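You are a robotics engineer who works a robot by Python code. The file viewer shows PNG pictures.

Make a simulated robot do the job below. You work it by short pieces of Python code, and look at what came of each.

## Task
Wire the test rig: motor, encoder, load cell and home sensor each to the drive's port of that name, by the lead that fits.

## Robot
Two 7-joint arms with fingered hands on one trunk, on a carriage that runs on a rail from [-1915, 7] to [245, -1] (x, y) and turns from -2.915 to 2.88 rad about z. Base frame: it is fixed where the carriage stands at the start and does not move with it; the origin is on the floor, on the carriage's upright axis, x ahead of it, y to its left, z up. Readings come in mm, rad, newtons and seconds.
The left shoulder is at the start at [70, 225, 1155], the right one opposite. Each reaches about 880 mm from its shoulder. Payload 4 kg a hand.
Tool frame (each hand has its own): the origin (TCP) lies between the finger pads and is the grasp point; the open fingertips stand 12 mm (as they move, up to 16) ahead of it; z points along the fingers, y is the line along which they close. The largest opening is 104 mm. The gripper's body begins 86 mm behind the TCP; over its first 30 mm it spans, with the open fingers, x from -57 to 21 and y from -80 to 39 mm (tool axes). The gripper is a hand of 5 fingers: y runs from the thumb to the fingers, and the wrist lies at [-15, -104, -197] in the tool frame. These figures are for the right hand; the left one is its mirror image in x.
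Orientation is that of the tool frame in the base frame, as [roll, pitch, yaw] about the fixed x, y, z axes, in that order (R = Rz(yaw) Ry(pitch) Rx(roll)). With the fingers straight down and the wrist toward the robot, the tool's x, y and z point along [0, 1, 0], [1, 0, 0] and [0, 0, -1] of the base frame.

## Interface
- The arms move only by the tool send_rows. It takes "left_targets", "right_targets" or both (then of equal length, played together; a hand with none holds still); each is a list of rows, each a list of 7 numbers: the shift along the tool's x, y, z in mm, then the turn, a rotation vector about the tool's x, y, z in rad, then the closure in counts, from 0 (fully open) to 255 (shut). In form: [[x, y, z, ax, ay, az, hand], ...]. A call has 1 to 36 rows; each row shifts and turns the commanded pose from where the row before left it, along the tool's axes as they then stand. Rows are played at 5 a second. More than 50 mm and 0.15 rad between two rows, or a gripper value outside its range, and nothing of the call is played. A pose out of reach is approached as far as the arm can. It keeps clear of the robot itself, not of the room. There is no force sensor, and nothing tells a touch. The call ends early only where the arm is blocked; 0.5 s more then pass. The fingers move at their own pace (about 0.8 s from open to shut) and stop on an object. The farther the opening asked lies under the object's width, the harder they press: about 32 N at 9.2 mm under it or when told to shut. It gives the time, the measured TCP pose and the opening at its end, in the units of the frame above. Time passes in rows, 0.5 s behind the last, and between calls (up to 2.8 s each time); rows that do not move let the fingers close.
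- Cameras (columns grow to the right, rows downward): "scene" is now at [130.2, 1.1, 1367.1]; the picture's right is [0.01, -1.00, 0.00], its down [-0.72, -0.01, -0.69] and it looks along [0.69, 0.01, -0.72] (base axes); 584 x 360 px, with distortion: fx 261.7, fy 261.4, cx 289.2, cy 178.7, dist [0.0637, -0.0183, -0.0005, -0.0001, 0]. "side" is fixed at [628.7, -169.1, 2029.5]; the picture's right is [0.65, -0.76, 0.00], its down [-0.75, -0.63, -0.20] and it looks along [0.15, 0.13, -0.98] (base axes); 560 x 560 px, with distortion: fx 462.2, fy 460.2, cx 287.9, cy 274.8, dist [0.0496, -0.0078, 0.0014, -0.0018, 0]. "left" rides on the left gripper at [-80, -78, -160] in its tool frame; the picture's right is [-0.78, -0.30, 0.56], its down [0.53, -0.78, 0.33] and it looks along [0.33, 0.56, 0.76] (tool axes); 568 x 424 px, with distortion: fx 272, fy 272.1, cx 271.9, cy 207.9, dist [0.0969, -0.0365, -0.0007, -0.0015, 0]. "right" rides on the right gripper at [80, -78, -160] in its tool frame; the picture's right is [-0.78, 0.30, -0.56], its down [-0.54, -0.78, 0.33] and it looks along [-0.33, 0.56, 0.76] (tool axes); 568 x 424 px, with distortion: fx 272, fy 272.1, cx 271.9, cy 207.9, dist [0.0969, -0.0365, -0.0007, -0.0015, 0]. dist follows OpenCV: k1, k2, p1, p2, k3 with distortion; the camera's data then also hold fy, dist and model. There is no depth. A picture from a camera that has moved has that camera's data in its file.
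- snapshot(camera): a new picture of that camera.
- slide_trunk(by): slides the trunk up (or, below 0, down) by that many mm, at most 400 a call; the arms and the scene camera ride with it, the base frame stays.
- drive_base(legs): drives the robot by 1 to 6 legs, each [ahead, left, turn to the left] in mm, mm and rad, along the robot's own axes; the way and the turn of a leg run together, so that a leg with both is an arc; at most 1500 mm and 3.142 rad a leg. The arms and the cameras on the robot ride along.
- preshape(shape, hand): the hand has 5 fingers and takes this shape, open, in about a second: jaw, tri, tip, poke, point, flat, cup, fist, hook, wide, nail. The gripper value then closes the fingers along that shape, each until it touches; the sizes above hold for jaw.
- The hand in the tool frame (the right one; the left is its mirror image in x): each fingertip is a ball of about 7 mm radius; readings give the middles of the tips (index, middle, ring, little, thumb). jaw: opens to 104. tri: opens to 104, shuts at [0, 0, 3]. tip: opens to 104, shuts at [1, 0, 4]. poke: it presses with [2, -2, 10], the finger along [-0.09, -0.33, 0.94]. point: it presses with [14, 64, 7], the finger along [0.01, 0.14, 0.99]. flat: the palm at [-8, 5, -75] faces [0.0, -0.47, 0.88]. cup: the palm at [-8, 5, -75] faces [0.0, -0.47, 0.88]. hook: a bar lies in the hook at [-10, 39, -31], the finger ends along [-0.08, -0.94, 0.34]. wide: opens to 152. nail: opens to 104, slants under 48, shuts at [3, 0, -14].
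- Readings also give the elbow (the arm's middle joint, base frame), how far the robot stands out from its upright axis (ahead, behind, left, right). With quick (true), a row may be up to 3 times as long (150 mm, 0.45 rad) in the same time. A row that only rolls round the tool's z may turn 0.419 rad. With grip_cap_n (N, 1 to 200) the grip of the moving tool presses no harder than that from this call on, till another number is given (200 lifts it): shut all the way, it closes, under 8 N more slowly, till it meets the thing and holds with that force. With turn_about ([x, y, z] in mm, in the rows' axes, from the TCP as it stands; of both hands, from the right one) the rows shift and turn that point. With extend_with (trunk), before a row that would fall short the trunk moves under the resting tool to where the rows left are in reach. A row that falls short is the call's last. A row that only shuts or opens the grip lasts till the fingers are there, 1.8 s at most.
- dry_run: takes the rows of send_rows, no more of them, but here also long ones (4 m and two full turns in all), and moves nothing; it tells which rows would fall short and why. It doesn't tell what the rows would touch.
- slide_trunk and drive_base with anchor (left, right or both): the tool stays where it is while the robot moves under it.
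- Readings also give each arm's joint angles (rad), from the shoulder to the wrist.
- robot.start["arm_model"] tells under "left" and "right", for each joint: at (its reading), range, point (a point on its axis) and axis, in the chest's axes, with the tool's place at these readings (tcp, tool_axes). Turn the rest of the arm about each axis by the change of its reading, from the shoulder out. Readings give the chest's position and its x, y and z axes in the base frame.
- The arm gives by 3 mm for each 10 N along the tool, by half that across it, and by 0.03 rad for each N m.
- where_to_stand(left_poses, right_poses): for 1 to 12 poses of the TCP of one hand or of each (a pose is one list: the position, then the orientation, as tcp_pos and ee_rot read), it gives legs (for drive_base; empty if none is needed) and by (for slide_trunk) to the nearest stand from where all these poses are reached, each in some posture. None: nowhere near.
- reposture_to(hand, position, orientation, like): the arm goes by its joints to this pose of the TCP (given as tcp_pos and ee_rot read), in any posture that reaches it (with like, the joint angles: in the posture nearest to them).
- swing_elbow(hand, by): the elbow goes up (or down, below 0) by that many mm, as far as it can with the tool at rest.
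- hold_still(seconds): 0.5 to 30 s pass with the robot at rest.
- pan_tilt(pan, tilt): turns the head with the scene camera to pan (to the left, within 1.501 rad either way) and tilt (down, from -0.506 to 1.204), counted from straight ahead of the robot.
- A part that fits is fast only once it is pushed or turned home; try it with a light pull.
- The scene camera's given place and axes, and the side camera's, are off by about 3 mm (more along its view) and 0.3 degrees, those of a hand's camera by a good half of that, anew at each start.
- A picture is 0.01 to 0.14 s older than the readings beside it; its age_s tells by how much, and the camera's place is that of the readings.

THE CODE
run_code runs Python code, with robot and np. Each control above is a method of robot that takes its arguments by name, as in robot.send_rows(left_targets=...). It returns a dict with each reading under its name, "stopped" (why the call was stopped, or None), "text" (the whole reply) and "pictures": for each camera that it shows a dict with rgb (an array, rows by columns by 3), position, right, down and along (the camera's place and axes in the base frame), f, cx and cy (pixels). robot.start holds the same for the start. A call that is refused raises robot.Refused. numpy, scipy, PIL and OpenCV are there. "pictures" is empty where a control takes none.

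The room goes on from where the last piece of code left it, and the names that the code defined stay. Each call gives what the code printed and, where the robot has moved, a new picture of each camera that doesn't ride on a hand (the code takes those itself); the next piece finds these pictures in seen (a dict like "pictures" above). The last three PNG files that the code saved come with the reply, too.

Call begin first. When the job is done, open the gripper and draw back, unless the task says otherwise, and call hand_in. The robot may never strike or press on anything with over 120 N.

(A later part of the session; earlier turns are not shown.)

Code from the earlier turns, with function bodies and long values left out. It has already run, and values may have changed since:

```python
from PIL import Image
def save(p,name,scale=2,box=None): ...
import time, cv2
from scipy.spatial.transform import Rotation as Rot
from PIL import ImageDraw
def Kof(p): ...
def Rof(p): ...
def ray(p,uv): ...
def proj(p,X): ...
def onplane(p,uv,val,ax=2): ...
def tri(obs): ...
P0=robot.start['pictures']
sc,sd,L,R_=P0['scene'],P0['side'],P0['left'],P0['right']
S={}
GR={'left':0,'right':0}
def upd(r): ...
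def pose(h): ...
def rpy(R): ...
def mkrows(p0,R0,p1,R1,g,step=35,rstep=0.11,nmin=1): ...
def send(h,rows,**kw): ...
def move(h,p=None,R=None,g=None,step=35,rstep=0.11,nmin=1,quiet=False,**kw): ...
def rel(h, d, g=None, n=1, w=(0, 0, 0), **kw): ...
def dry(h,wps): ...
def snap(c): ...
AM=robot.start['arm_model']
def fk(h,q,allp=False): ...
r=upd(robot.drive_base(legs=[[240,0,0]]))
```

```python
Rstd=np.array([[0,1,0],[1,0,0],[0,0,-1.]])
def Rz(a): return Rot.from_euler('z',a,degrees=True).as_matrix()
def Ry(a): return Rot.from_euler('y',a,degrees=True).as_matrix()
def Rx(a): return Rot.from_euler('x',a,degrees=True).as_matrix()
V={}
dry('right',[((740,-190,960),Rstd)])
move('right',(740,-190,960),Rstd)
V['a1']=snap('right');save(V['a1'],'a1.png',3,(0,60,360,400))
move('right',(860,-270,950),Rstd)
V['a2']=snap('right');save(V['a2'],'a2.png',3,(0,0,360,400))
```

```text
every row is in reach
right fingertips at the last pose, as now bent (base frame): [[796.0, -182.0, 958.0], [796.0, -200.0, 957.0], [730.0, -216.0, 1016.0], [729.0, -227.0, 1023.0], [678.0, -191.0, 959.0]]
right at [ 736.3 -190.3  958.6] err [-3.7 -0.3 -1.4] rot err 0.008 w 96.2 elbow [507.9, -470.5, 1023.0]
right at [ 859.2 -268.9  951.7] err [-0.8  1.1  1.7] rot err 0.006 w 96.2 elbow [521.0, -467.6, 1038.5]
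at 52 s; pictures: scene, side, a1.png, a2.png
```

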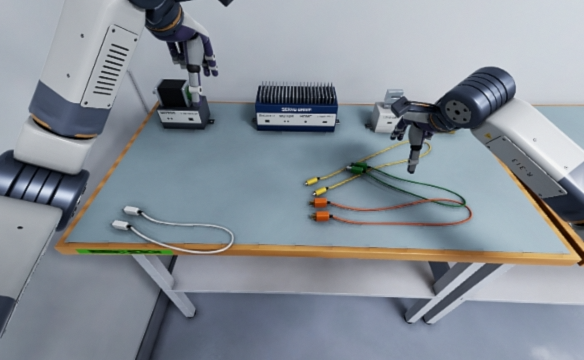

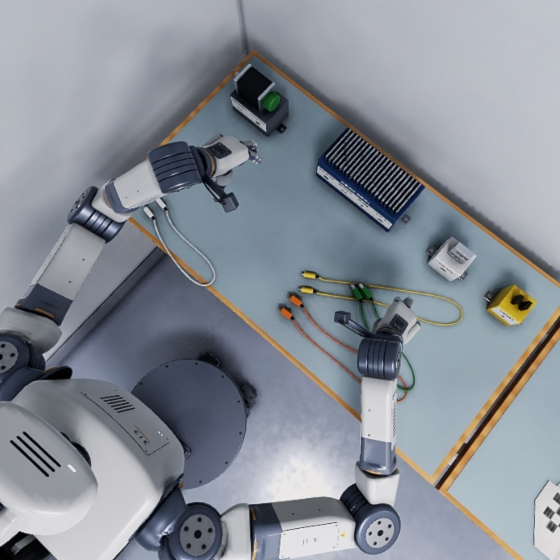

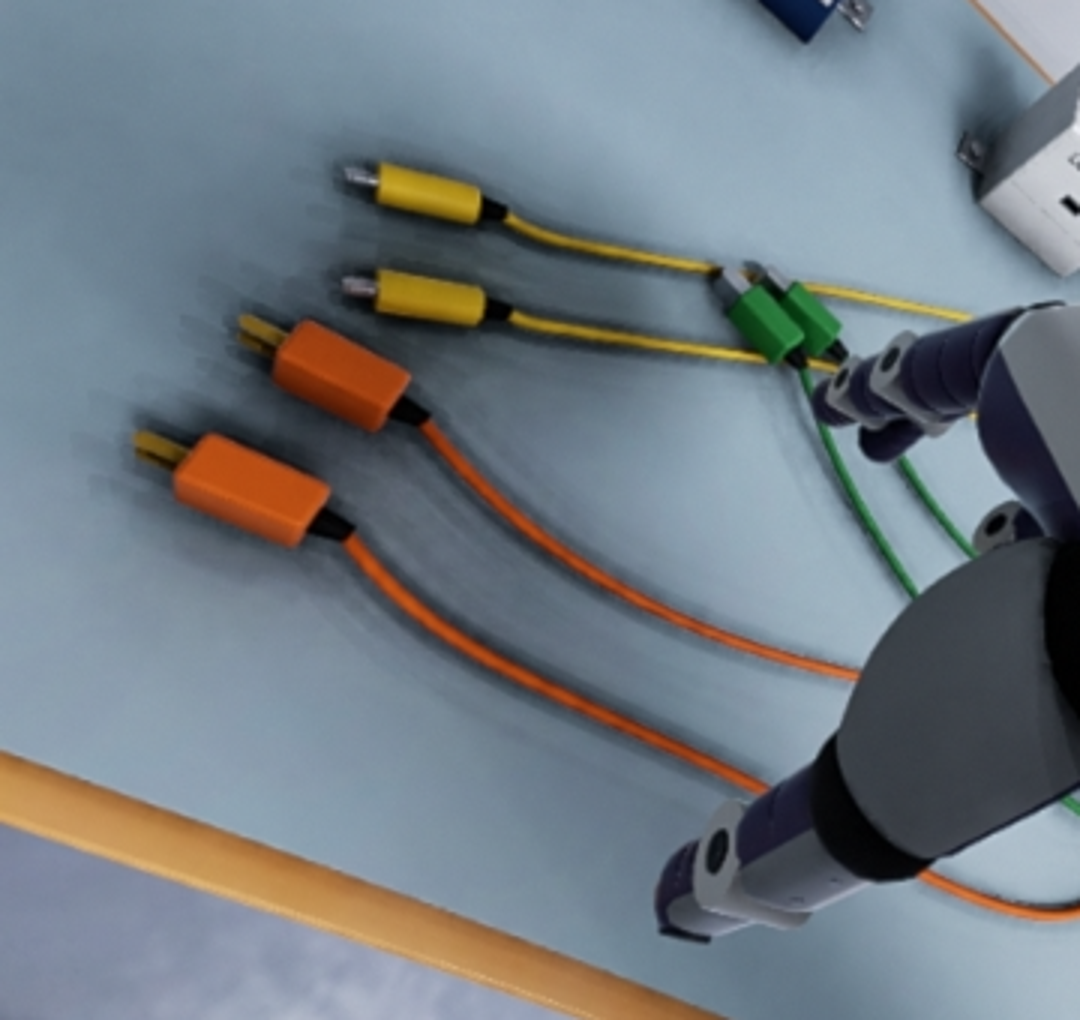

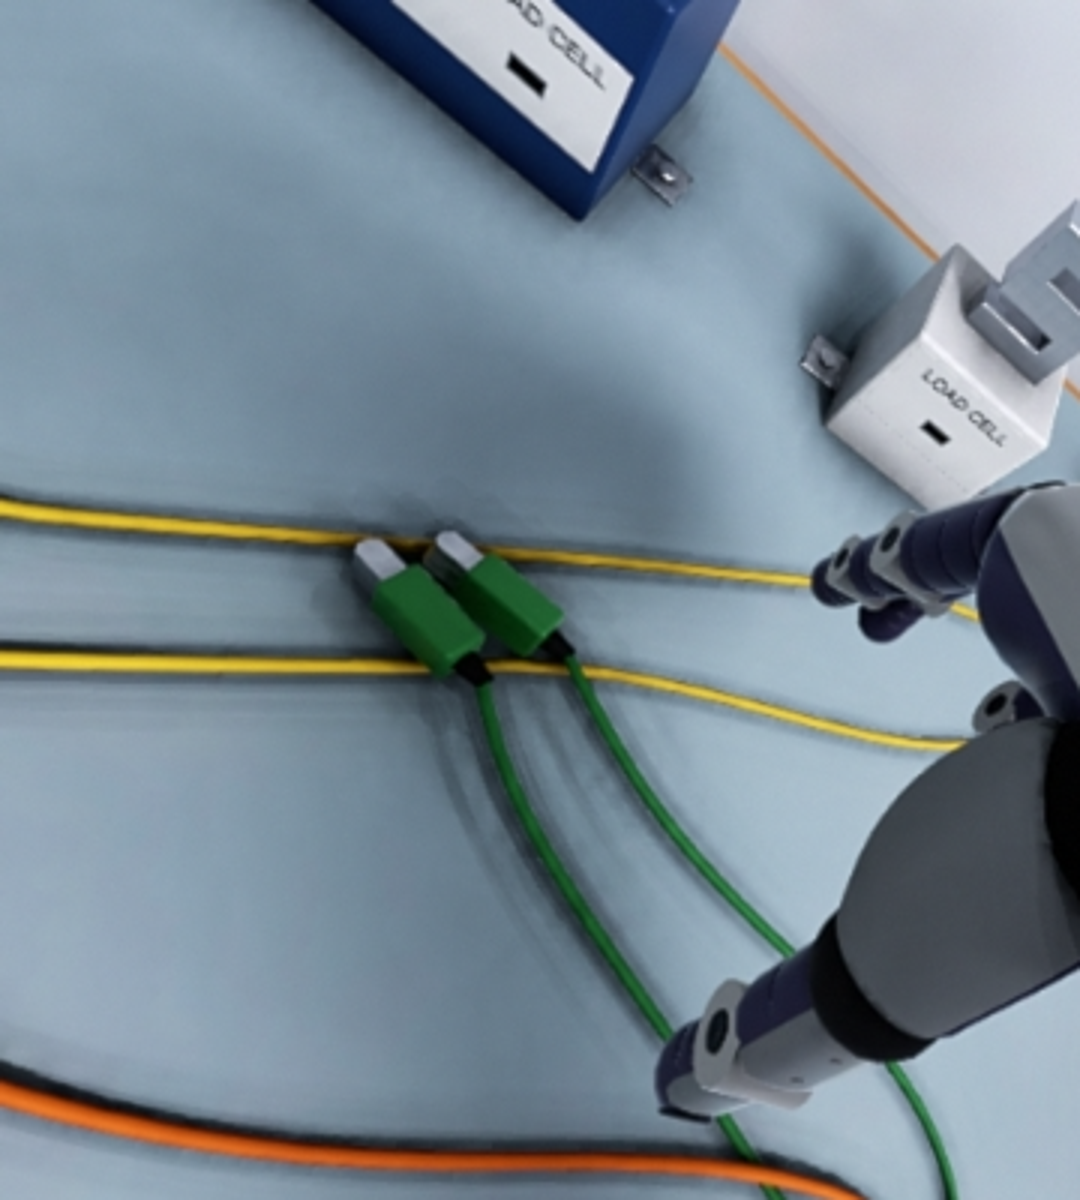

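```python
CAMT={'right':np.array([80,-78,-160.]),'left':np.array([-80,-78,-160.])}
def zoom(p,X,name=None,half=40,scale=10,marks=None,grid=True,lines=None,gamma=1.0):
    uv=proj(p,X) if len(X)==3 else np.array(X)
    x0,y0=int(round(uv[0]))-half,int(round(uv[1]))-half
    a=(255*(p['rgb']/255.)**gamma).astype(np.uint8)
    im=Image.fromarray(a).crop((x0,y0,x0+2*half,y0+2*half)).resize((2*half*scale,2*half*scale),Image.LANCZOS)
    d=ImageDraw.Draw(im)
    T=lambda q:((q[0]-x0+.5)*scale,(q[1]-y0+.5)*scale)
    if grid:
        for u in range((x0//10+1)*10,x0+2*half,10):
            x=T((u,0))[0];d.line([(x,0),(x,8)],fill=(255,0,0));d.text((x+2,8),str(u),fill=(255,0,0))
        for v in range((y0//10+1)*10,y0+2*half,10):
            y=T((0,v))[1];d.line([(0,y),(8,y)],fill=(255,0,0));d.text((10,y-5),str(v),fill=(255,0,0))
    for m in (marks if marks is not None else []):
        x,y=T(proj(p,m) if len(m)==3 else m);d.line([(x-5,y),(x+5,y)],fill=(255,0,255));d.line([(x,y-5),(x,y+5)],fill=(255,0,255))
    for a_,b_ in (lines or []):
        d.line([T(proj(p,a_)),T(proj(p,b_))],fill=(255,0,255))
    if name: im.save(name)
    im.info['o']=(x0,y0)
    return im
def tile(ims,name,cols=2):
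    w=max(i.width for i in ims);h=max(i.height for i in ims);rows=(len(ims)+cols-1)//cols
    o=Image.new('RGB',(w*min(cols,len(ims)),h*rows))
    for k,i in enumerate(ims): o.paste(i,((k%cols)*w,(k//cols)*h))
    o.save(name)
Rv=Rx(-35)@Rstd
print('cam off',Rv@CAMT['right'])
dry('right',[((790,-150,930),Rv)])
move('right',(790,-150,930),Rv,g=200)
V['a3']=snap('right');save(V['a3'],'a3.png',2)
move('right',(890,-260,930),Rv)
V['a4']=snap('right');save(V['a4'],'a4.png',2)
tile([zoom(V['a3'],(755,-75,860),half=60,scale=6),zoom(V['a4'],(895,-195,860),half=45,scale=8)],'z.png')
```

```text
cam off [-78.   157.3   85.18]
every row is in reach
right fingertips at the last pose, as now bent (base frame): [[851.0, -146.0, 922.0], [851.0, -161.0, 932.0], [785.0, -140.0, 989.0], [783.0, -145.0, 1001.0], [733.0, -152.0, 928.0]]
right at [ 789.7 -150.7  929.8] err [-0.3 -0.7 -0.2] rot err 0.005 w 21.7 elbow [611.6, -361.5, 1078.7]
right at [ 891.1 -259.4  930.6] err [1.1 0.6 0.6] rot err 0.003 w 22.1 elbow [594.1, -412.2, 1131.7]
at 57 s; pictures: scene, side, a3.png, a4.png, z.png
```

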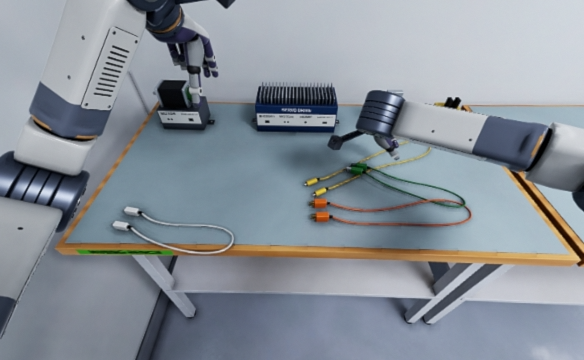

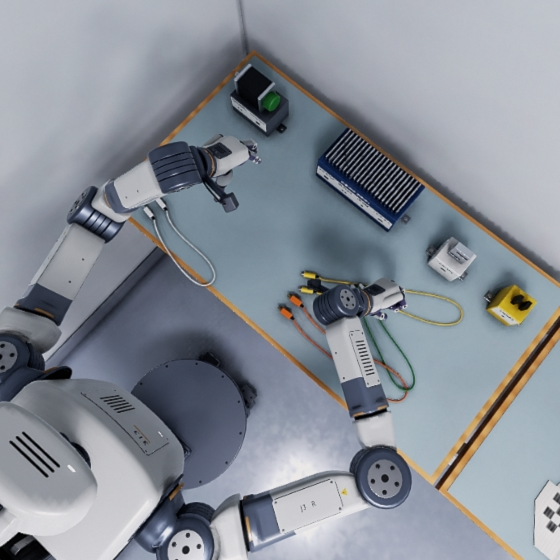

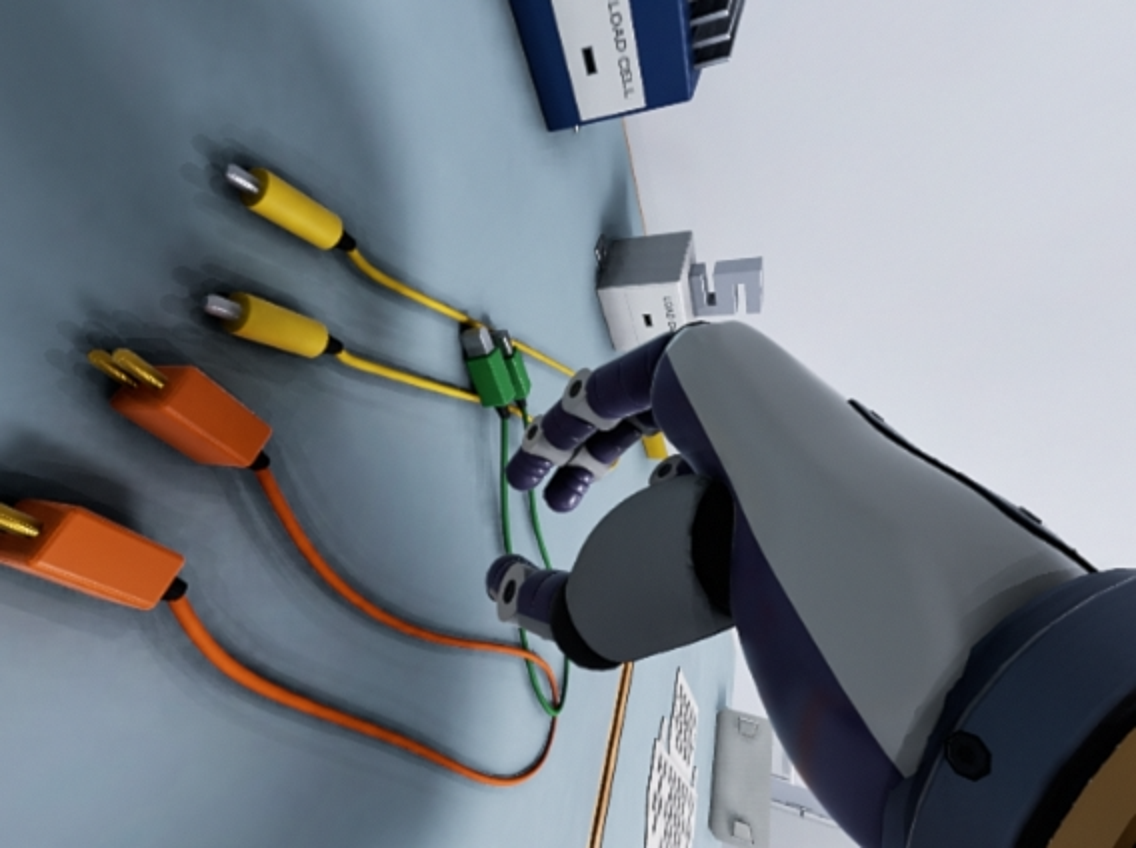

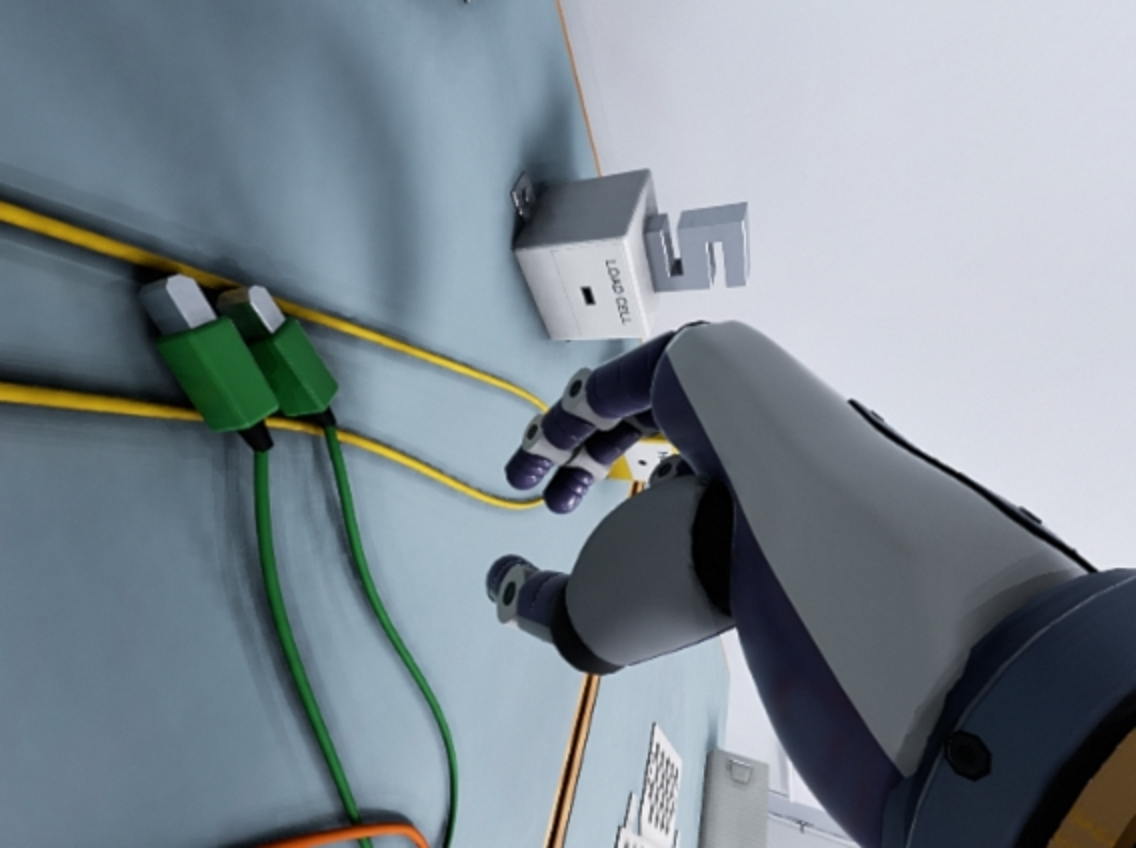

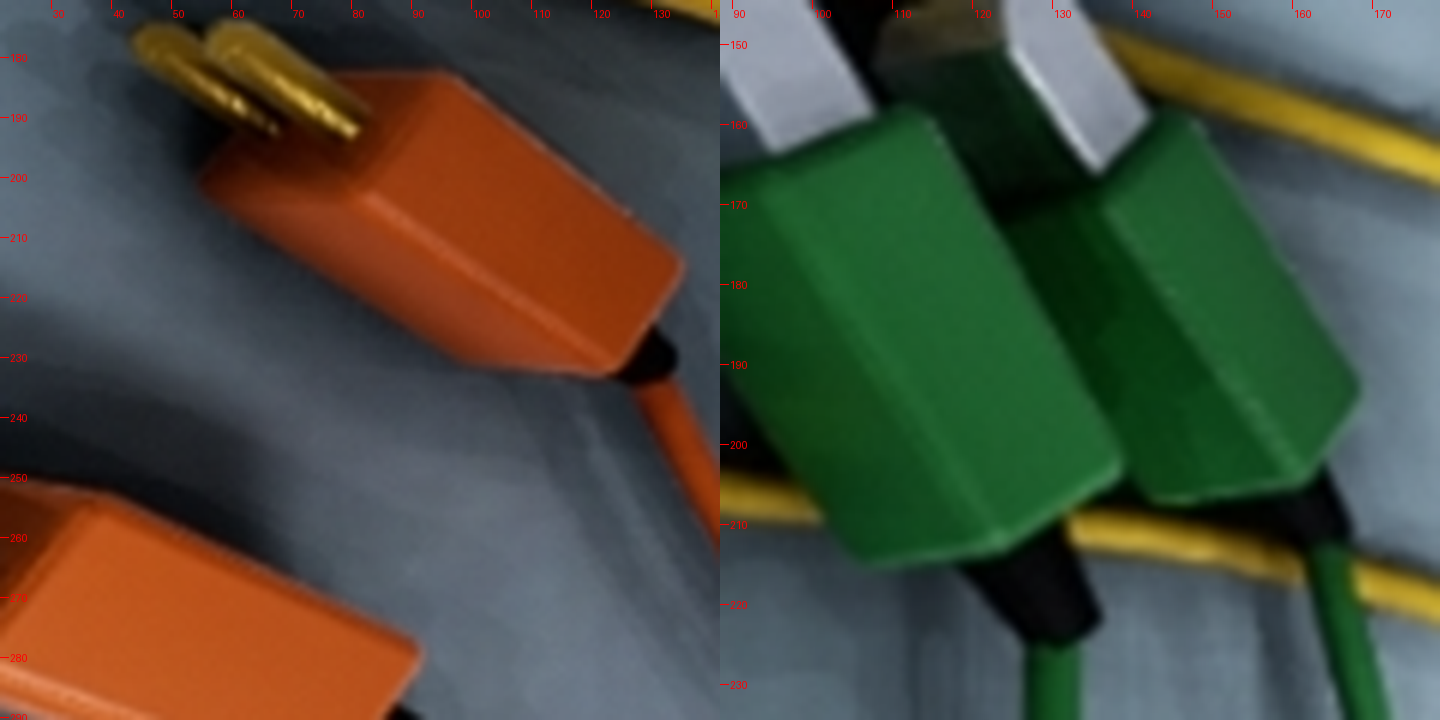

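```python
def Rtop(th):
    t=np.radians(th);return np.array([[np.cos(t),0,np.sin(t)],[0,-1,0],[np.sin(t),0,-np.cos(t)]]).T
def Rup(th): return Rx(90)@Rtop(th)
print(Rup(45).T)
move('right',(860,-260,1000),Rstd)
r=dry('right',[((900,-300,1000),Rup(60)),((980,-320,950),Rup(60))])
print(S['text'])
```

```text
[[ 0.71 -0.71  0.  ]
 [ 0.   -0.   -1.  ]
 [ 0.71  0.71 -0.  ]]
right at [ 860.9 -260.1  998.6] err [ 0.9 -0.1 -1.4] rot err 0.002 w 22.1 elbow [522.1, -491.2, 1143.2]
every row is in reach
right fingertips at the last pose, as now bent (base frame): [[987.0, -328.0, 933.0], [978.0, -312.0, 933.0], [919.0, -327.0, 958.0], [908.0, -321.0, 959.0], [982.0, -320.0, 970.0]]
t: 59.1
left_tcp_pos: [863.1, 172.9, 1111.7]
left_ee_rot: [3.14, 0.0, 1.572]
left_width: 101.9
left_shape: tri
left_fingertips: [[-7.7, 57.9, 4.1], [9.0, 58.7, 3.7], [25.5, -6.6, -54.9], [37.1, -9.4, -61.7], [0.0, -59.8, 1.9]]
left_joint angles: [1.255, 0.419, -0.583, 1.663, 0.689, -1.941, 0.616]
left_elbow: [616.3, 352.5, 1074.2]
right_tcp_pos: [860.9, -260.1, 998.6]
right_ee_rot: [-3.14, 0.001, 1.572]
right_width: 22.1
right_shape: tri
right_fingertips: [[8.9, 18.2, 3.6], [-8.8, 18.2, 3.5], [-24.6, -7.2, -55.0], [-36.6, -8.0, -61.9], [0.1, -19.4, 2.6]]
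right_joint angles: [1.492, 0.946, -1.349, 1.761, -2.056, 1.29, -2.306]
right_elbow: [522.1, -491.2, 1143.2]
right joints allow a turn about the tool's z of: [2.618, -0.524]
trunk travel left (down, up): [-650.0, 290.0]
robot x, y, heading: [237.7, 1.7, 0.003]
stands out: [699.0, 2375.0, 431.0, 562.0]
chest position: [240.4, 0.0, 1156.6]
chest axes: [[1.0, 0.0001, -0.0003], [-0.0001, 1.0, -0.0004], [0.0003, 0.0004, 1.0]]
head pan, tilt: [0.014, 0.81]
at 59 s; pictures: scene, side
```

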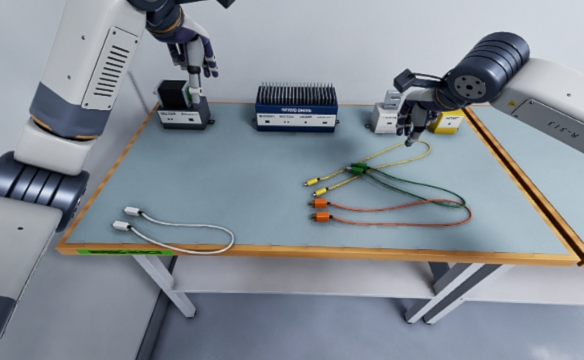

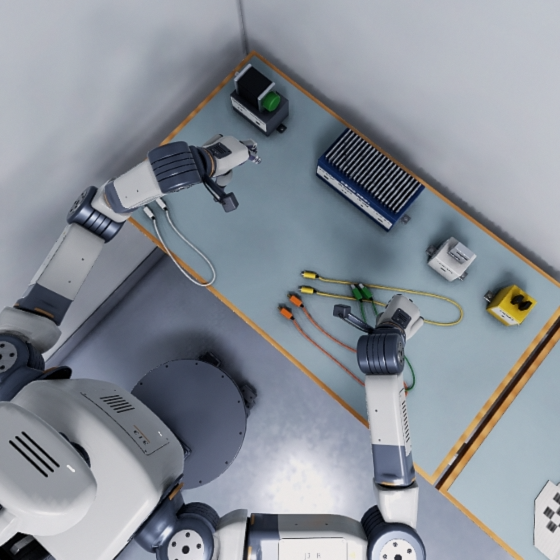

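```python
move('right',(900,-300,1000),Rup(60))
print(S['right_joint angles'])
ims=[]
for i,(p,th) in enumerate([((990,-420,940),55),((990,-240,940),45),((990,-130,940),60),((990,-20,940),45)]):
    move('right',p,Rup(th)); robot.hold_still(seconds=0.5); upd(robot.hold_still(seconds=0.5))
    V['b%d'%i]=snap('right'); ims.append(Image.fromarray(V['b%d'%i]['rgb']))
    print(S['right_joint angles'],S['trunk travel left (down, up)'])
tile(ims,'z.png')
```

```text
right at [ 899.  -301.7 1000.1] err [-1.  -1.7  0.1] rot err 0.003 w 22.1 elbow [436.2, -535.5, 1096.4]
[1.079, 1.201, -1.108, 1.792, -1.772, 0.682, 0.042]
right at [ 990.8 -420.   940.5] err [0.8 0.  0.5] rot err 0.004 w 22.1 elbow [500.8, -489.9, 1058.2]
[1.052, 0.944, -0.97, 1.004, -1.23, 0.857, -0.906] [-650.0, 290.0]
right at [ 990.8 -238.8  940.3] err [0.8 1.2 0.3] rot err 0.003 w 22.1 elbow [533.8, -463.8, 1050.7]
[1.087, 0.812, -1.082, 1.241, -1.414, 0.768, -0.656] [-650.0, 290.0]
right at [ 988.6 -131.8  940.8] err [-1.4 -1.8  0.8] rot err 0.013 w 22.1 elbow [564.0, -426.3, 1045.3]
[1.145, 0.679, -1.255, 1.487, -2.185, 0.677, 0.363] [-650.0, 290.0]
right at [989.2 -16.8 938.5] err [-0.8  3.2 -1.5] rot err 0.008 w 22.1 elbow [602.5, -360.7, 1047.0]
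[1.199, 0.466, -1.29, 1.312, -1.932, 0.668, 0.026] [-650.0, 290.0]
at 75 s; pictures: scene, side, z.png
```

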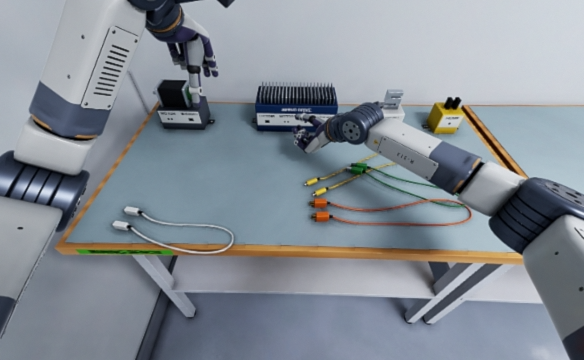

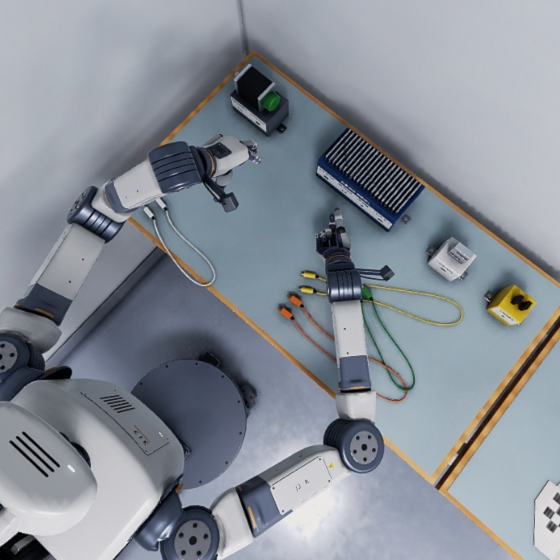

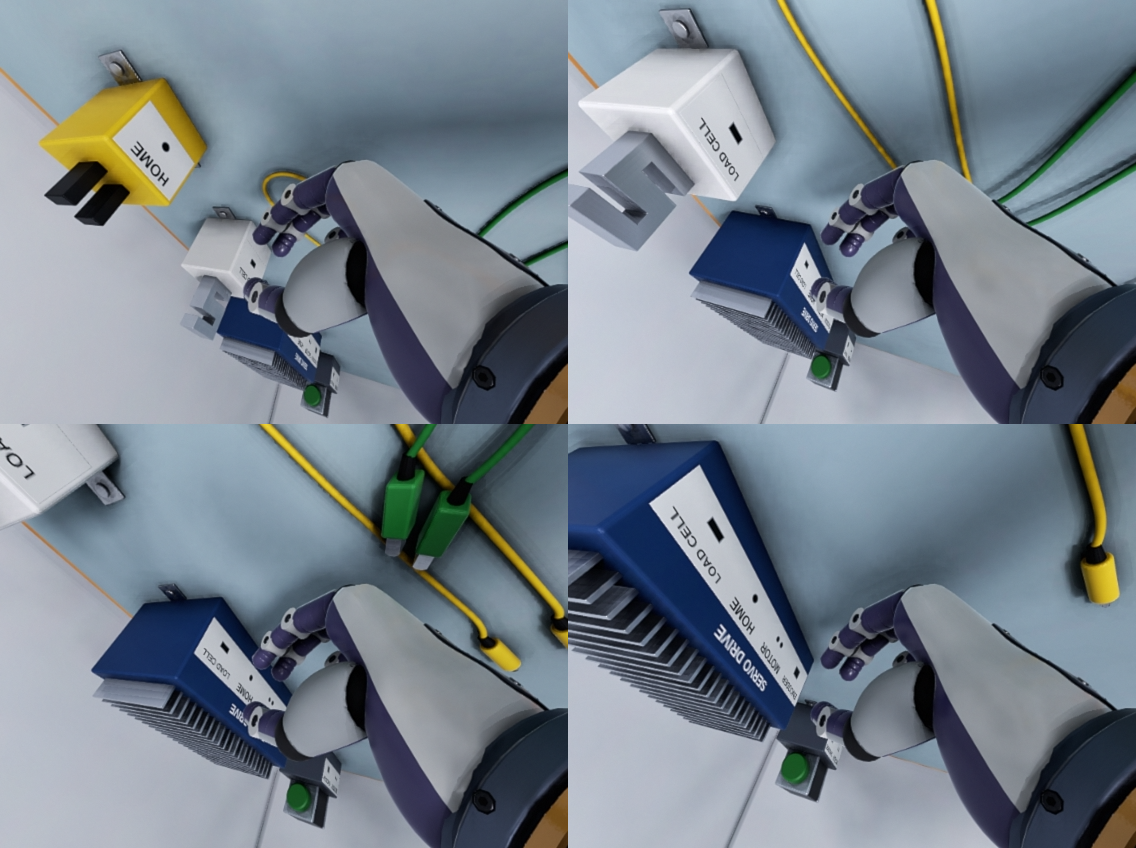

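```python
def settle(t=0.5): return upd(robot.hold_still(seconds=t))
move('left',(760,200,1230),Rstd,g=200)
ims=[]
for i,(p,th) in enumerate([((1010,60,935),60),((1000,150,935),50),((1010,-60,935),80),((1010,-260,935),80)]):
    r=robot.dry_run(right_targets=mkrows(*pose('right'),np.array(p,float),Rup(th),200,150,0.45))
    if 'every row' not in r['text']: print(r['text']);continue
    move('right',p,Rup(th)); settle()
    V['c%d'%i]=snap('right'); ims.append(Image.fromarray(V['c%d'%i]['rgb']))
    print(S['right_joint angles'],S['trunk travel left (down, up)'])
tile(ims,'z.png')
```

```text
left at [ 762.8  201.8 1232. ] err [2.8 1.8 2. ] rot err 0.004 w 23.1 elbow [574.4, 431.9, 1207.4]
right at [1009.5   60.   934. ] err [-0.5  0.  -1. ] rot err 0.010 w 22.1 elbow [627.5, -272.5, 1037.2]
[1.194, 0.195, -1.299, 1.192, -2.468, 0.78, 0.609] [-650.0, 290.0]
right at [999.7 149.3 934.7] err [-0.3 -0.7 -0.3] rot err 0.005 w 22.1 elbow [635.3, -213.6, 1049.3]
[1.236, 0.019, -1.342, 0.988, -2.278, 0.675, 0.387] [-650.0, 290.0]
right at [1011.7  -60.1  932.9] err [ 1.7 -0.1 -2.1] rot err 0.006 w 22.1 elbow [610.8, -325.0, 1025.3]
[1.147, 0.353, -1.258, 1.358, -2.697, 0.995, 0.946] [-650.0, 290.0]
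right at [1009.1 -263.4  937.2] err [-0.9 -3.4  2.2] rot err 0.006 w 22.1 elbow [538.8, -451.2, 1054.2]
[1.119, 0.782, -1.223, 1.463, -2.429, 0.756, 0.7] [-650.0, 290.0]
at 84 s; pictures: scene, side, z.png
```

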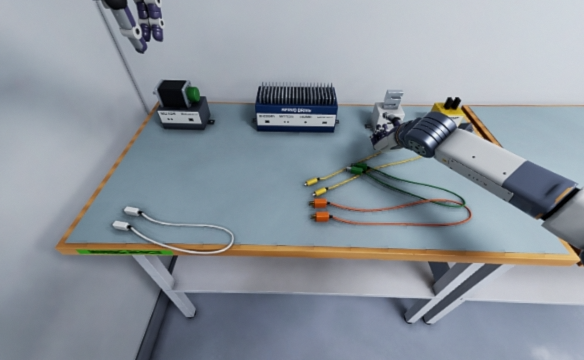

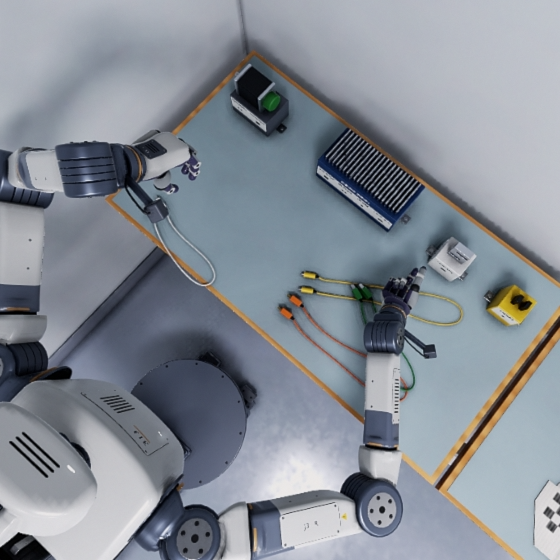

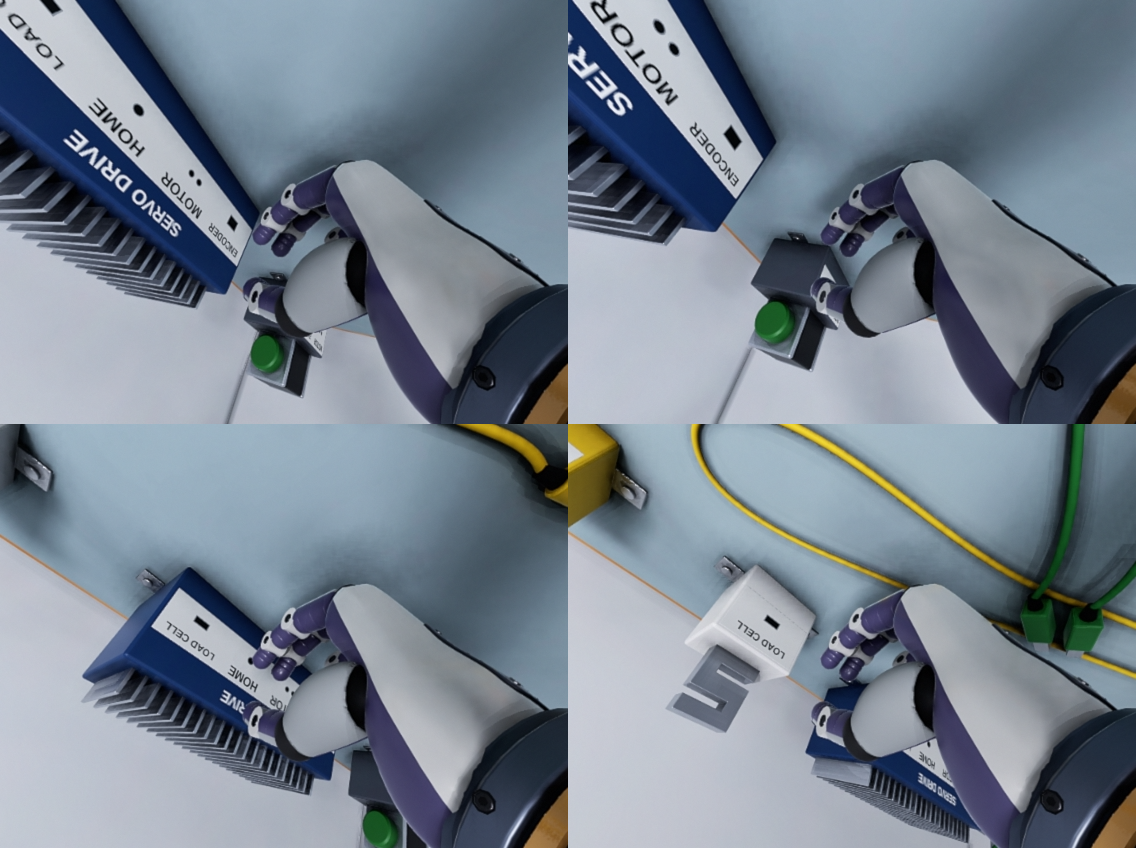

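```python
for k,p in V.items():
    t,R=p['tool']; print(k,R.T@(p['position']-t),(Rof(p)@R)[2]*100)
def rect(p,X,hw=20,hh=14,res=0.25,u=(0,-1,0),v=(0,0,-1),interp=cv2.INTER_CUBIC):
    a=np.arange(-hw,hw+1e-6,res);b=np.arange(-hh,hh+1e-6,res)
    A,B=np.meshgrid(a,b);P=np.array(X)+A[...,None]*np.array(u)+B[...,None]*np.array(v)
    uv=proj(p,P.reshape(-1,3)).reshape(A.shape+(2,)).astype(np.float32)
    return cv2.remap(p['rgb'],uv[...,0],uv[...,1],interp),P
def blob(p,uv,rad=9):
    g=p['rgb'].astype(float).mean(2)
    x0,y0=int(round(uv[0])),int(round(uv[1]))
    if x0-rad<0 or y0-rad<0 or x0+rad>=g.shape[1] or y0+rad>=g.shape[0]: return None
    w=g[y0-rad:y0+rad+1,x0-rad:x0+rad+1]
    bg=np.percentile(w,70);lo=w.min()
    m=(w<(bg+lo)/2).astype(np.uint8)
    n,lab,st,ce=cv2.connectedComponentsWithStats(m)
    if n<2: return None
    j=1+np.argmin(np.linalg.norm(ce[1:]-(np.array(uv)-[x0-rad,y0-rad]),axis=1))
    mm=cv2.dilate((lab==j).astype(np.uint8),np.ones((3,3)))
    wt=np.clip((bg-w)/(bg-lo),0,1)*mm
    yy,xx=np.mgrid[:w.shape[0],:w.shape[1]]
    return np.array([(wt*xx).sum()/wt.sum()+x0-rad,(wt*yy).sum()/wt.sum()+y0-rad])
OBS={'dL':{'b3':(147,106),'b2':(225,223.5),'c2':(202,200),'b1':(239,264),'a2':(175.5,25),'a3':(294.5,30)},
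 'dH':{'b3':(187,174),'c0':(138.5,110),'b2':(250.5,253.5),'c2':(251,237)},
 'dM1':{'b3':(209,213.5),'c0':(191,173.5),'c1':(91,27)},
 'dM2':{'b3':(213,219.5),'c0':(198,183),'c1':(106,49)},
 'dE':{'c0':(232,223),'c1':(165,138),'b3':(229,249)},
 'lc':{'b1':(168,133),'c3':(204,197),'b0':(253,263.5),'a4':(294,147.5),'a3':(323.5,160),'a2':(311.3,144)},
 'hs':{'b0':(165.5,146.5),'a4':(319.5,231)}}
for n,o in OBS.items():
    for k in list(o):
        b=blob(V[k],o[k],rad=16 if (n in('dL','dE','lc') and k in('b3','c1','b1','a2','a3') and (n,k)!=('dE','b3') and (n,k)!=('dL','b1')) else 9)
        o[k]=b
    X,res=tri([(V[k],o[k]) for k in o]);print(n,X,dict(zip(o,res)))
```

```text
a1 [  79.23  -76.86 -161.13] [-33.34  55.55  76.17]
a2 [  80.07  -77.68 -160.29] [-33.44  55.74  75.99]
a3 [  80.38  -78.92 -161.3 ] [-33.43  55.61  76.09]
a4 [  78.57  -76.88 -158.41] [-33.5   55.38  76.23]
b0 [  79.78  -78.23 -159.1 ] [-33.33  55.54  76.18]
b1 [  80.95  -77.38 -161.48] [-33.75  55.47  76.06]
b2 [  81.15  -78.77 -159.4 ] [-33.46  55.45  76.19]
b3 [  79.82  -78.04 -160.85] [-33.43  55.59  76.11]
c0 [  79.8   -78.49 -160.98] [-33.46  55.42  76.21]
c1 [  80.35  -76.81 -160.37] [-33.53  55.69  75.99]
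c2 [  79.57  -77.32 -158.88] [-33.2   55.54  76.24]
c3 [  77.31  -75.48 -159.95] [-33.47  55.59  76.09]
dL [1068.65 -104.25  892.02] {'b3': 0.61, 'b2': 1.58, 'c2': 1.21, 'b1': 0.75, 'a2': 1.71, 'a3': 1.81}
dH [1070.91  -41.17  890.5 ] {'b3': 0.3, 'c0': 1.31, 'b2': 1.85, 'c2': 2.86}
dM1 [1069.77   12.41  891.58] {'b3': 0.22, 'c0': 0.43, 'c1': 0.64}
dM2 [1069.88   22.47  891.51] {'b3': 0.15, 'c0': 0.5, 'c1': 0.63}
dE [1069.87   77.32  891.84] {'c0': 0.64, 'c1': 0.7, 'b3': 0.19}
lc [1066.56 -304.29  891.88] {'b1': 0.91, 'c3': 1.84, 'b0': 2.09, 'a4': 1.51, 'a3': 1.74, 'a2': 0.93}
hs [1065.37 -484.26  892.29] {'b0': 1.75, 'a4': 1.75}
at 84 s; pictures: none, as the robot has not moved
```

```python
for i in range(5):
    settle(0.5);p=snap('right');t,R=pose('right')
    pf,Rf=fk('right',S['right_joint angles'])
    print(t,S['right_ee_rot'],p['position'],p['along']*100,R.T@(p['position']-t),blob(p,(204,197)),S['chest position'],S['chest axes'][0],S['right_joint angles'])
for d in (5,-5,5,-5):
    rel('right',(0,d,0))
    for i in range(2):
        p=snap('right');t,R=pose('right')
        print(t,p['position'],p['along']*100,R.T@(p['position']-t),blob(p,(204,197)),blob(p,(204,197))-proj(p,(1066.56,-304.29,891.88)),S['chest position'])
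        settle(1)
```

```text
[1009.7 -261.8  935.5] [-1.568, -0.002, -1.401] [ 864.4 -365.9 1012.4] [ 69.52  45.79 -55.41] [  78.2   -77.19 -160.59] [203.24 197.53] [240.3, -0.5, 1156.3] [1.0, 0.0, 0.0] [1.119, 0.782, -1.223, 1.463, -2.429, 0.756, 0.7]
[1009.7 -261.7  935.6] [-1.568, -0.002, -1.4] [ 864.5 -365.9 1012.4] [ 69.52  45.8  -55.41] [  78.16  -77.09 -160.58] [203.19 197.45] [240.3, -0.5, 1156.3] [1.0, 0.0, 0.0] [1.119, 0.782, -1.223, 1.463, -2.429, 0.756, 0.7]
[1009.7 -261.7  935.6] [-1.567, -0.003, -1.4] [ 864.5 -365.9 1012.4] [ 69.52  45.8  -55.41] [  78.23  -77.18 -160.51] [203.2  197.46] [240.4, -0.5, 1156.3] [1.0, 0.0, 0.0] [1.119, 0.782, -1.223, 1.463, -2.429, 0.756, 0.7]
[1009.7 -261.7  935.6] [-1.569, -0.001, -1.397] [ 864.5 -365.9 1012.4] [ 69.52  45.79 -55.41] [  77.6   -77.01 -160.89] [203.23 197.48] [240.4, -0.5, 1156.3] [1.0, 0.0, 0.0] [1.119, 0.782, -1.223, 1.463, -2.429, 0.756, 0.7]
[1009.7 -261.7  935.6] [-1.569, -0.001, -1.397] [ 864.5 -365.9 1012.4] [ 69.52  45.79 -55.41] [  77.6   -77.01 -160.89] [203.25 197.5 ] [240.4, -0.5, 1156.3] [1.0, 0.0, 0.0] [1.119, 0.782, -1.223, 1.463, -2.429, 0.756, 0.7]
[1009.8 -255.5  937.2] [ 866.3 -361.1 1013.1] [ 69.53  45.63 -55.53] [  79.67  -76.03 -159.3 ] [199.82 194.27] [0.57 2.52] [241.0, -0.6, 1155.6]
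[1009.7 -255.9  936.6] [ 866.1 -361.4 1014.5] [ 69.48  45.79 -55.47] [  79.79  -78.27 -159.15] [200.15 194.24] [0.36 3.82] [240.9, -0.8, 1155.6]
[1010.1 -259.9  937.4] [ 866.3 -367.1 1014.3] [ 69.6   45.71 -55.37] [  81.03  -77.19 -159.88] [203.58 196.39] [-1.99  1.86] [240.7, -1.0, 1155.7]
[1010.3 -259.5  937.4] [ 866.6 -366.7 1014.4] [ 69.58  45.74 -55.38] [  81.53  -77.28 -159.53] [203.45 195.89] [-1.89  1.87] [240.8, -0.9, 1155.6]
[1010.6 -256.3  936.7] [ 865.7 -361.2 1013.6] [ 69.6   45.75 -55.35] [  78.58  -77.03 -160.64] [200.05 193.22] [0.73 2.27] [240.9, -0.7, 1155.6]
[1010.5 -256.6  936.7] [ 865.6 -361.5 1013.5] [ 69.61  45.75 -55.33] [  79.3   -77.17 -160.17] [200.13 193.44] [0.61 2.16] [240.9, -0.8, 1155.6]
[1009.5 -260.   936.3] [ 866.  -366.6 1014.7] [ 69.57  45.72 -55.4 ] [  80.82  -78.68 -159.31] [204.02 196.32] [-1.01  2.27] [240.8, -1.0, 1155.6]
[1009.5 -259.7  936.3] [ 866.1 -366.4 1014.7] [ 69.56  45.72 -55.43] [  81.17  -78.76 -159.07] [203.82 196.2 ] [-1.02  2.26] [240.9, -0.9, 1155.6]
at 96 s; pictures: scene, side
```

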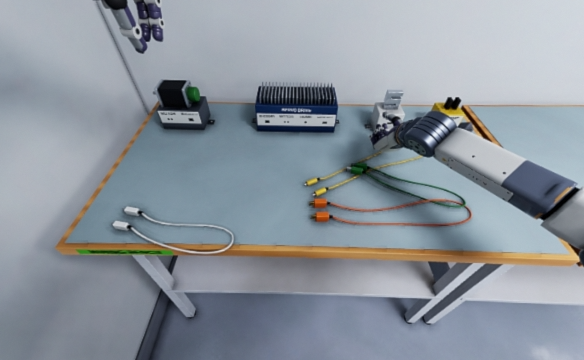

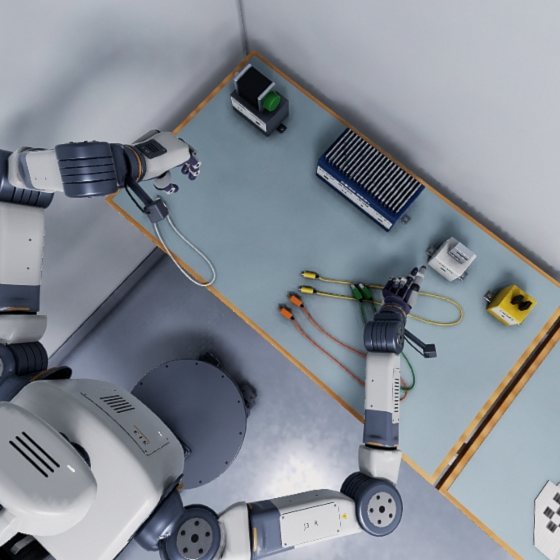

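```python
def gmove(h,p,R,g=None,seg=90,rseg=0.35,ylim=490,**kw):
    p0,R0=pose(h);p=np.array(p,float)
    r=robot.dry_run(**{h+'_targets':mkrows(p0,R0,p,R,GR[h],150,0.45)})
    if 'every row' not in r['text']: print('NOT IN REACH',r['text']);return False
    w=Rot.from_matrix(R0.T@R).as_rotvec()
    n=int(max(1,np.ceil(np.linalg.norm(p-p0)/seg),np.ceil(np.linalg.norm(w)/rseg)))
    for i in range(1,n+1):
        r=move(h,p0+(p-p0)*i/n,R0@Rot.from_rotvec(w*i/n).as_matrix(),g,quiet=i<n,**kw)
        if r.get('stopped'): return False
        if S['left_elbow'][1]>ylim and h=='left': print('elbow near wall',S['left_elbow']);return False
    return True
move('right',(900,-330,1000),Rup(70))
Rl=Rz(25)@Ry(-30)@Rstd
ims=[]
if gmove('left',(900,330,1050),Rl):
  for i,(p,R) in enumerate([((1000,430,930),Rl),((1010,400,930),Rz(45)@Ry(-30)@Rstd),((1000,300,930),Rz(0)@Ry(-30)@Rstd),((1000,130,930),Rz(0)@Ry(-30)@Rstd)]):
    if not gmove('left',p,R): break
    settle();V['d%d'%i]=snap('left'); ims.append(Image.fromarray(V['d%d'%i]['rgb']))
tile(ims,'z.png')
```

```text
right at [ 900.3 -330.6 1002.6] err [ 0.3 -0.6  2.6] rot err 0.006 w 22.1 elbow [431.8, -537.6, 1107.6]
elbow near wall [517.0, 494.0, 1149.6]
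Traceback (most recent call last):
  File "code12", line 20, in <module>
    tile(ims,'z.png')
    ~~~~^^^^^^^^^^^^^
  File "code6", line 23, in tile
    w=max(i.width for i in ims);h=max(i.height for i in ims);rows=(len(ims)+cols-1)//cols
ValueError: max() iterable argument is empty
at 100 s; pictures: scene, side
```

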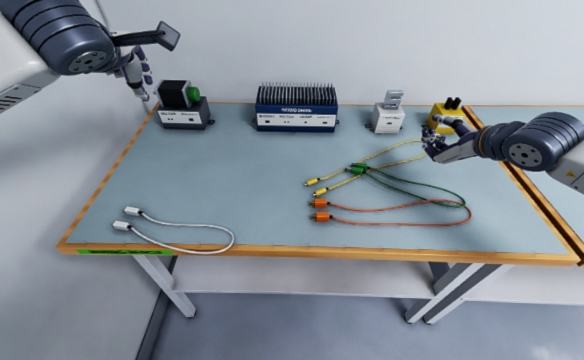

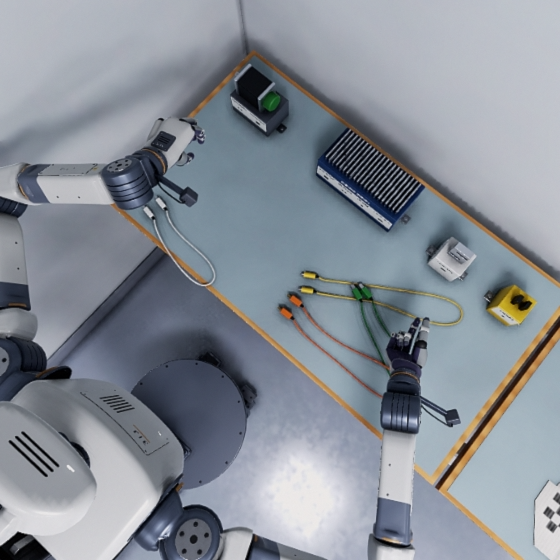

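```python
print(S['stands out'],pose('left')[0])
upd(robot.swing_elbow(hand='left',by=-140));print(S['left_elbow'],S['stands out'],S['left_joint angles'])
ims=[]
if gmove('left',(930,330,1020),Rl):
  for i,(p,R) in enumerate([((1000,430,930),Rl),((1010,400,930),Rz(45)@Ry(-30)@Rstd),((1000,300,930),Rz(0)@Ry(-30)@Rstd),((1000,130,930),Rz(0)@Ry(-30)@Rstd)]):
    if not gmove('left',p,R): break
    print(S['stands out'])
    settle();V['d%d'%i]=snap('left'); ims.append(Image.fromarray(V['d%d'%i]['rgb']))
if ims: tile(ims,'z.png')
```

```text
[678.0, 2375.0, 572.0, 612.0] [ 852.9  287.8 1108.7]
[558.1, 406.2, 1013.6] [678.0, 2375.0, 484.0, 612.0] [0.988, 0.585, -0.384, 1.976, 0.328, -1.843, 0.627]
left at [ 929.9  329.8 1021. ] err [-0.1 -0.2  1. ] rot err 0.004 w 22.2 elbow [526.7, 403.1, 962.6]
left at [1000.7  429.9  930.9] err [ 0.7 -0.1  0.9] rot err 0.004 w 22.2 elbow [519.2, 415.3, 965.0]
[793.0, 2375.0, 491.0, 612.0]
left at [1009.8  400.5  928.4] err [-0.2  0.5 -1.6] rot err 0.006 w 22.2 elbow [563.5, 343.3, 962.6]
[803.0, 2375.0, 440.0, 612.0]
left at [1000.3  299.1  928.2] err [ 0.3 -0.9 -1.8] rot err 0.008 w 22.2 elbow [513.2, 413.7, 963.9]
[796.0, 2375.0, 492.0, 612.0]
left at [999.9 130.  931.3] err [-0.1  0.   1.3] rot err 0.005 w 22.2 elbow [558.7, 308.9, 938.0]
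[795.0, 2375.0, 389.0, 612.0]
at 114 s; pictures: scene, side, z.png
```

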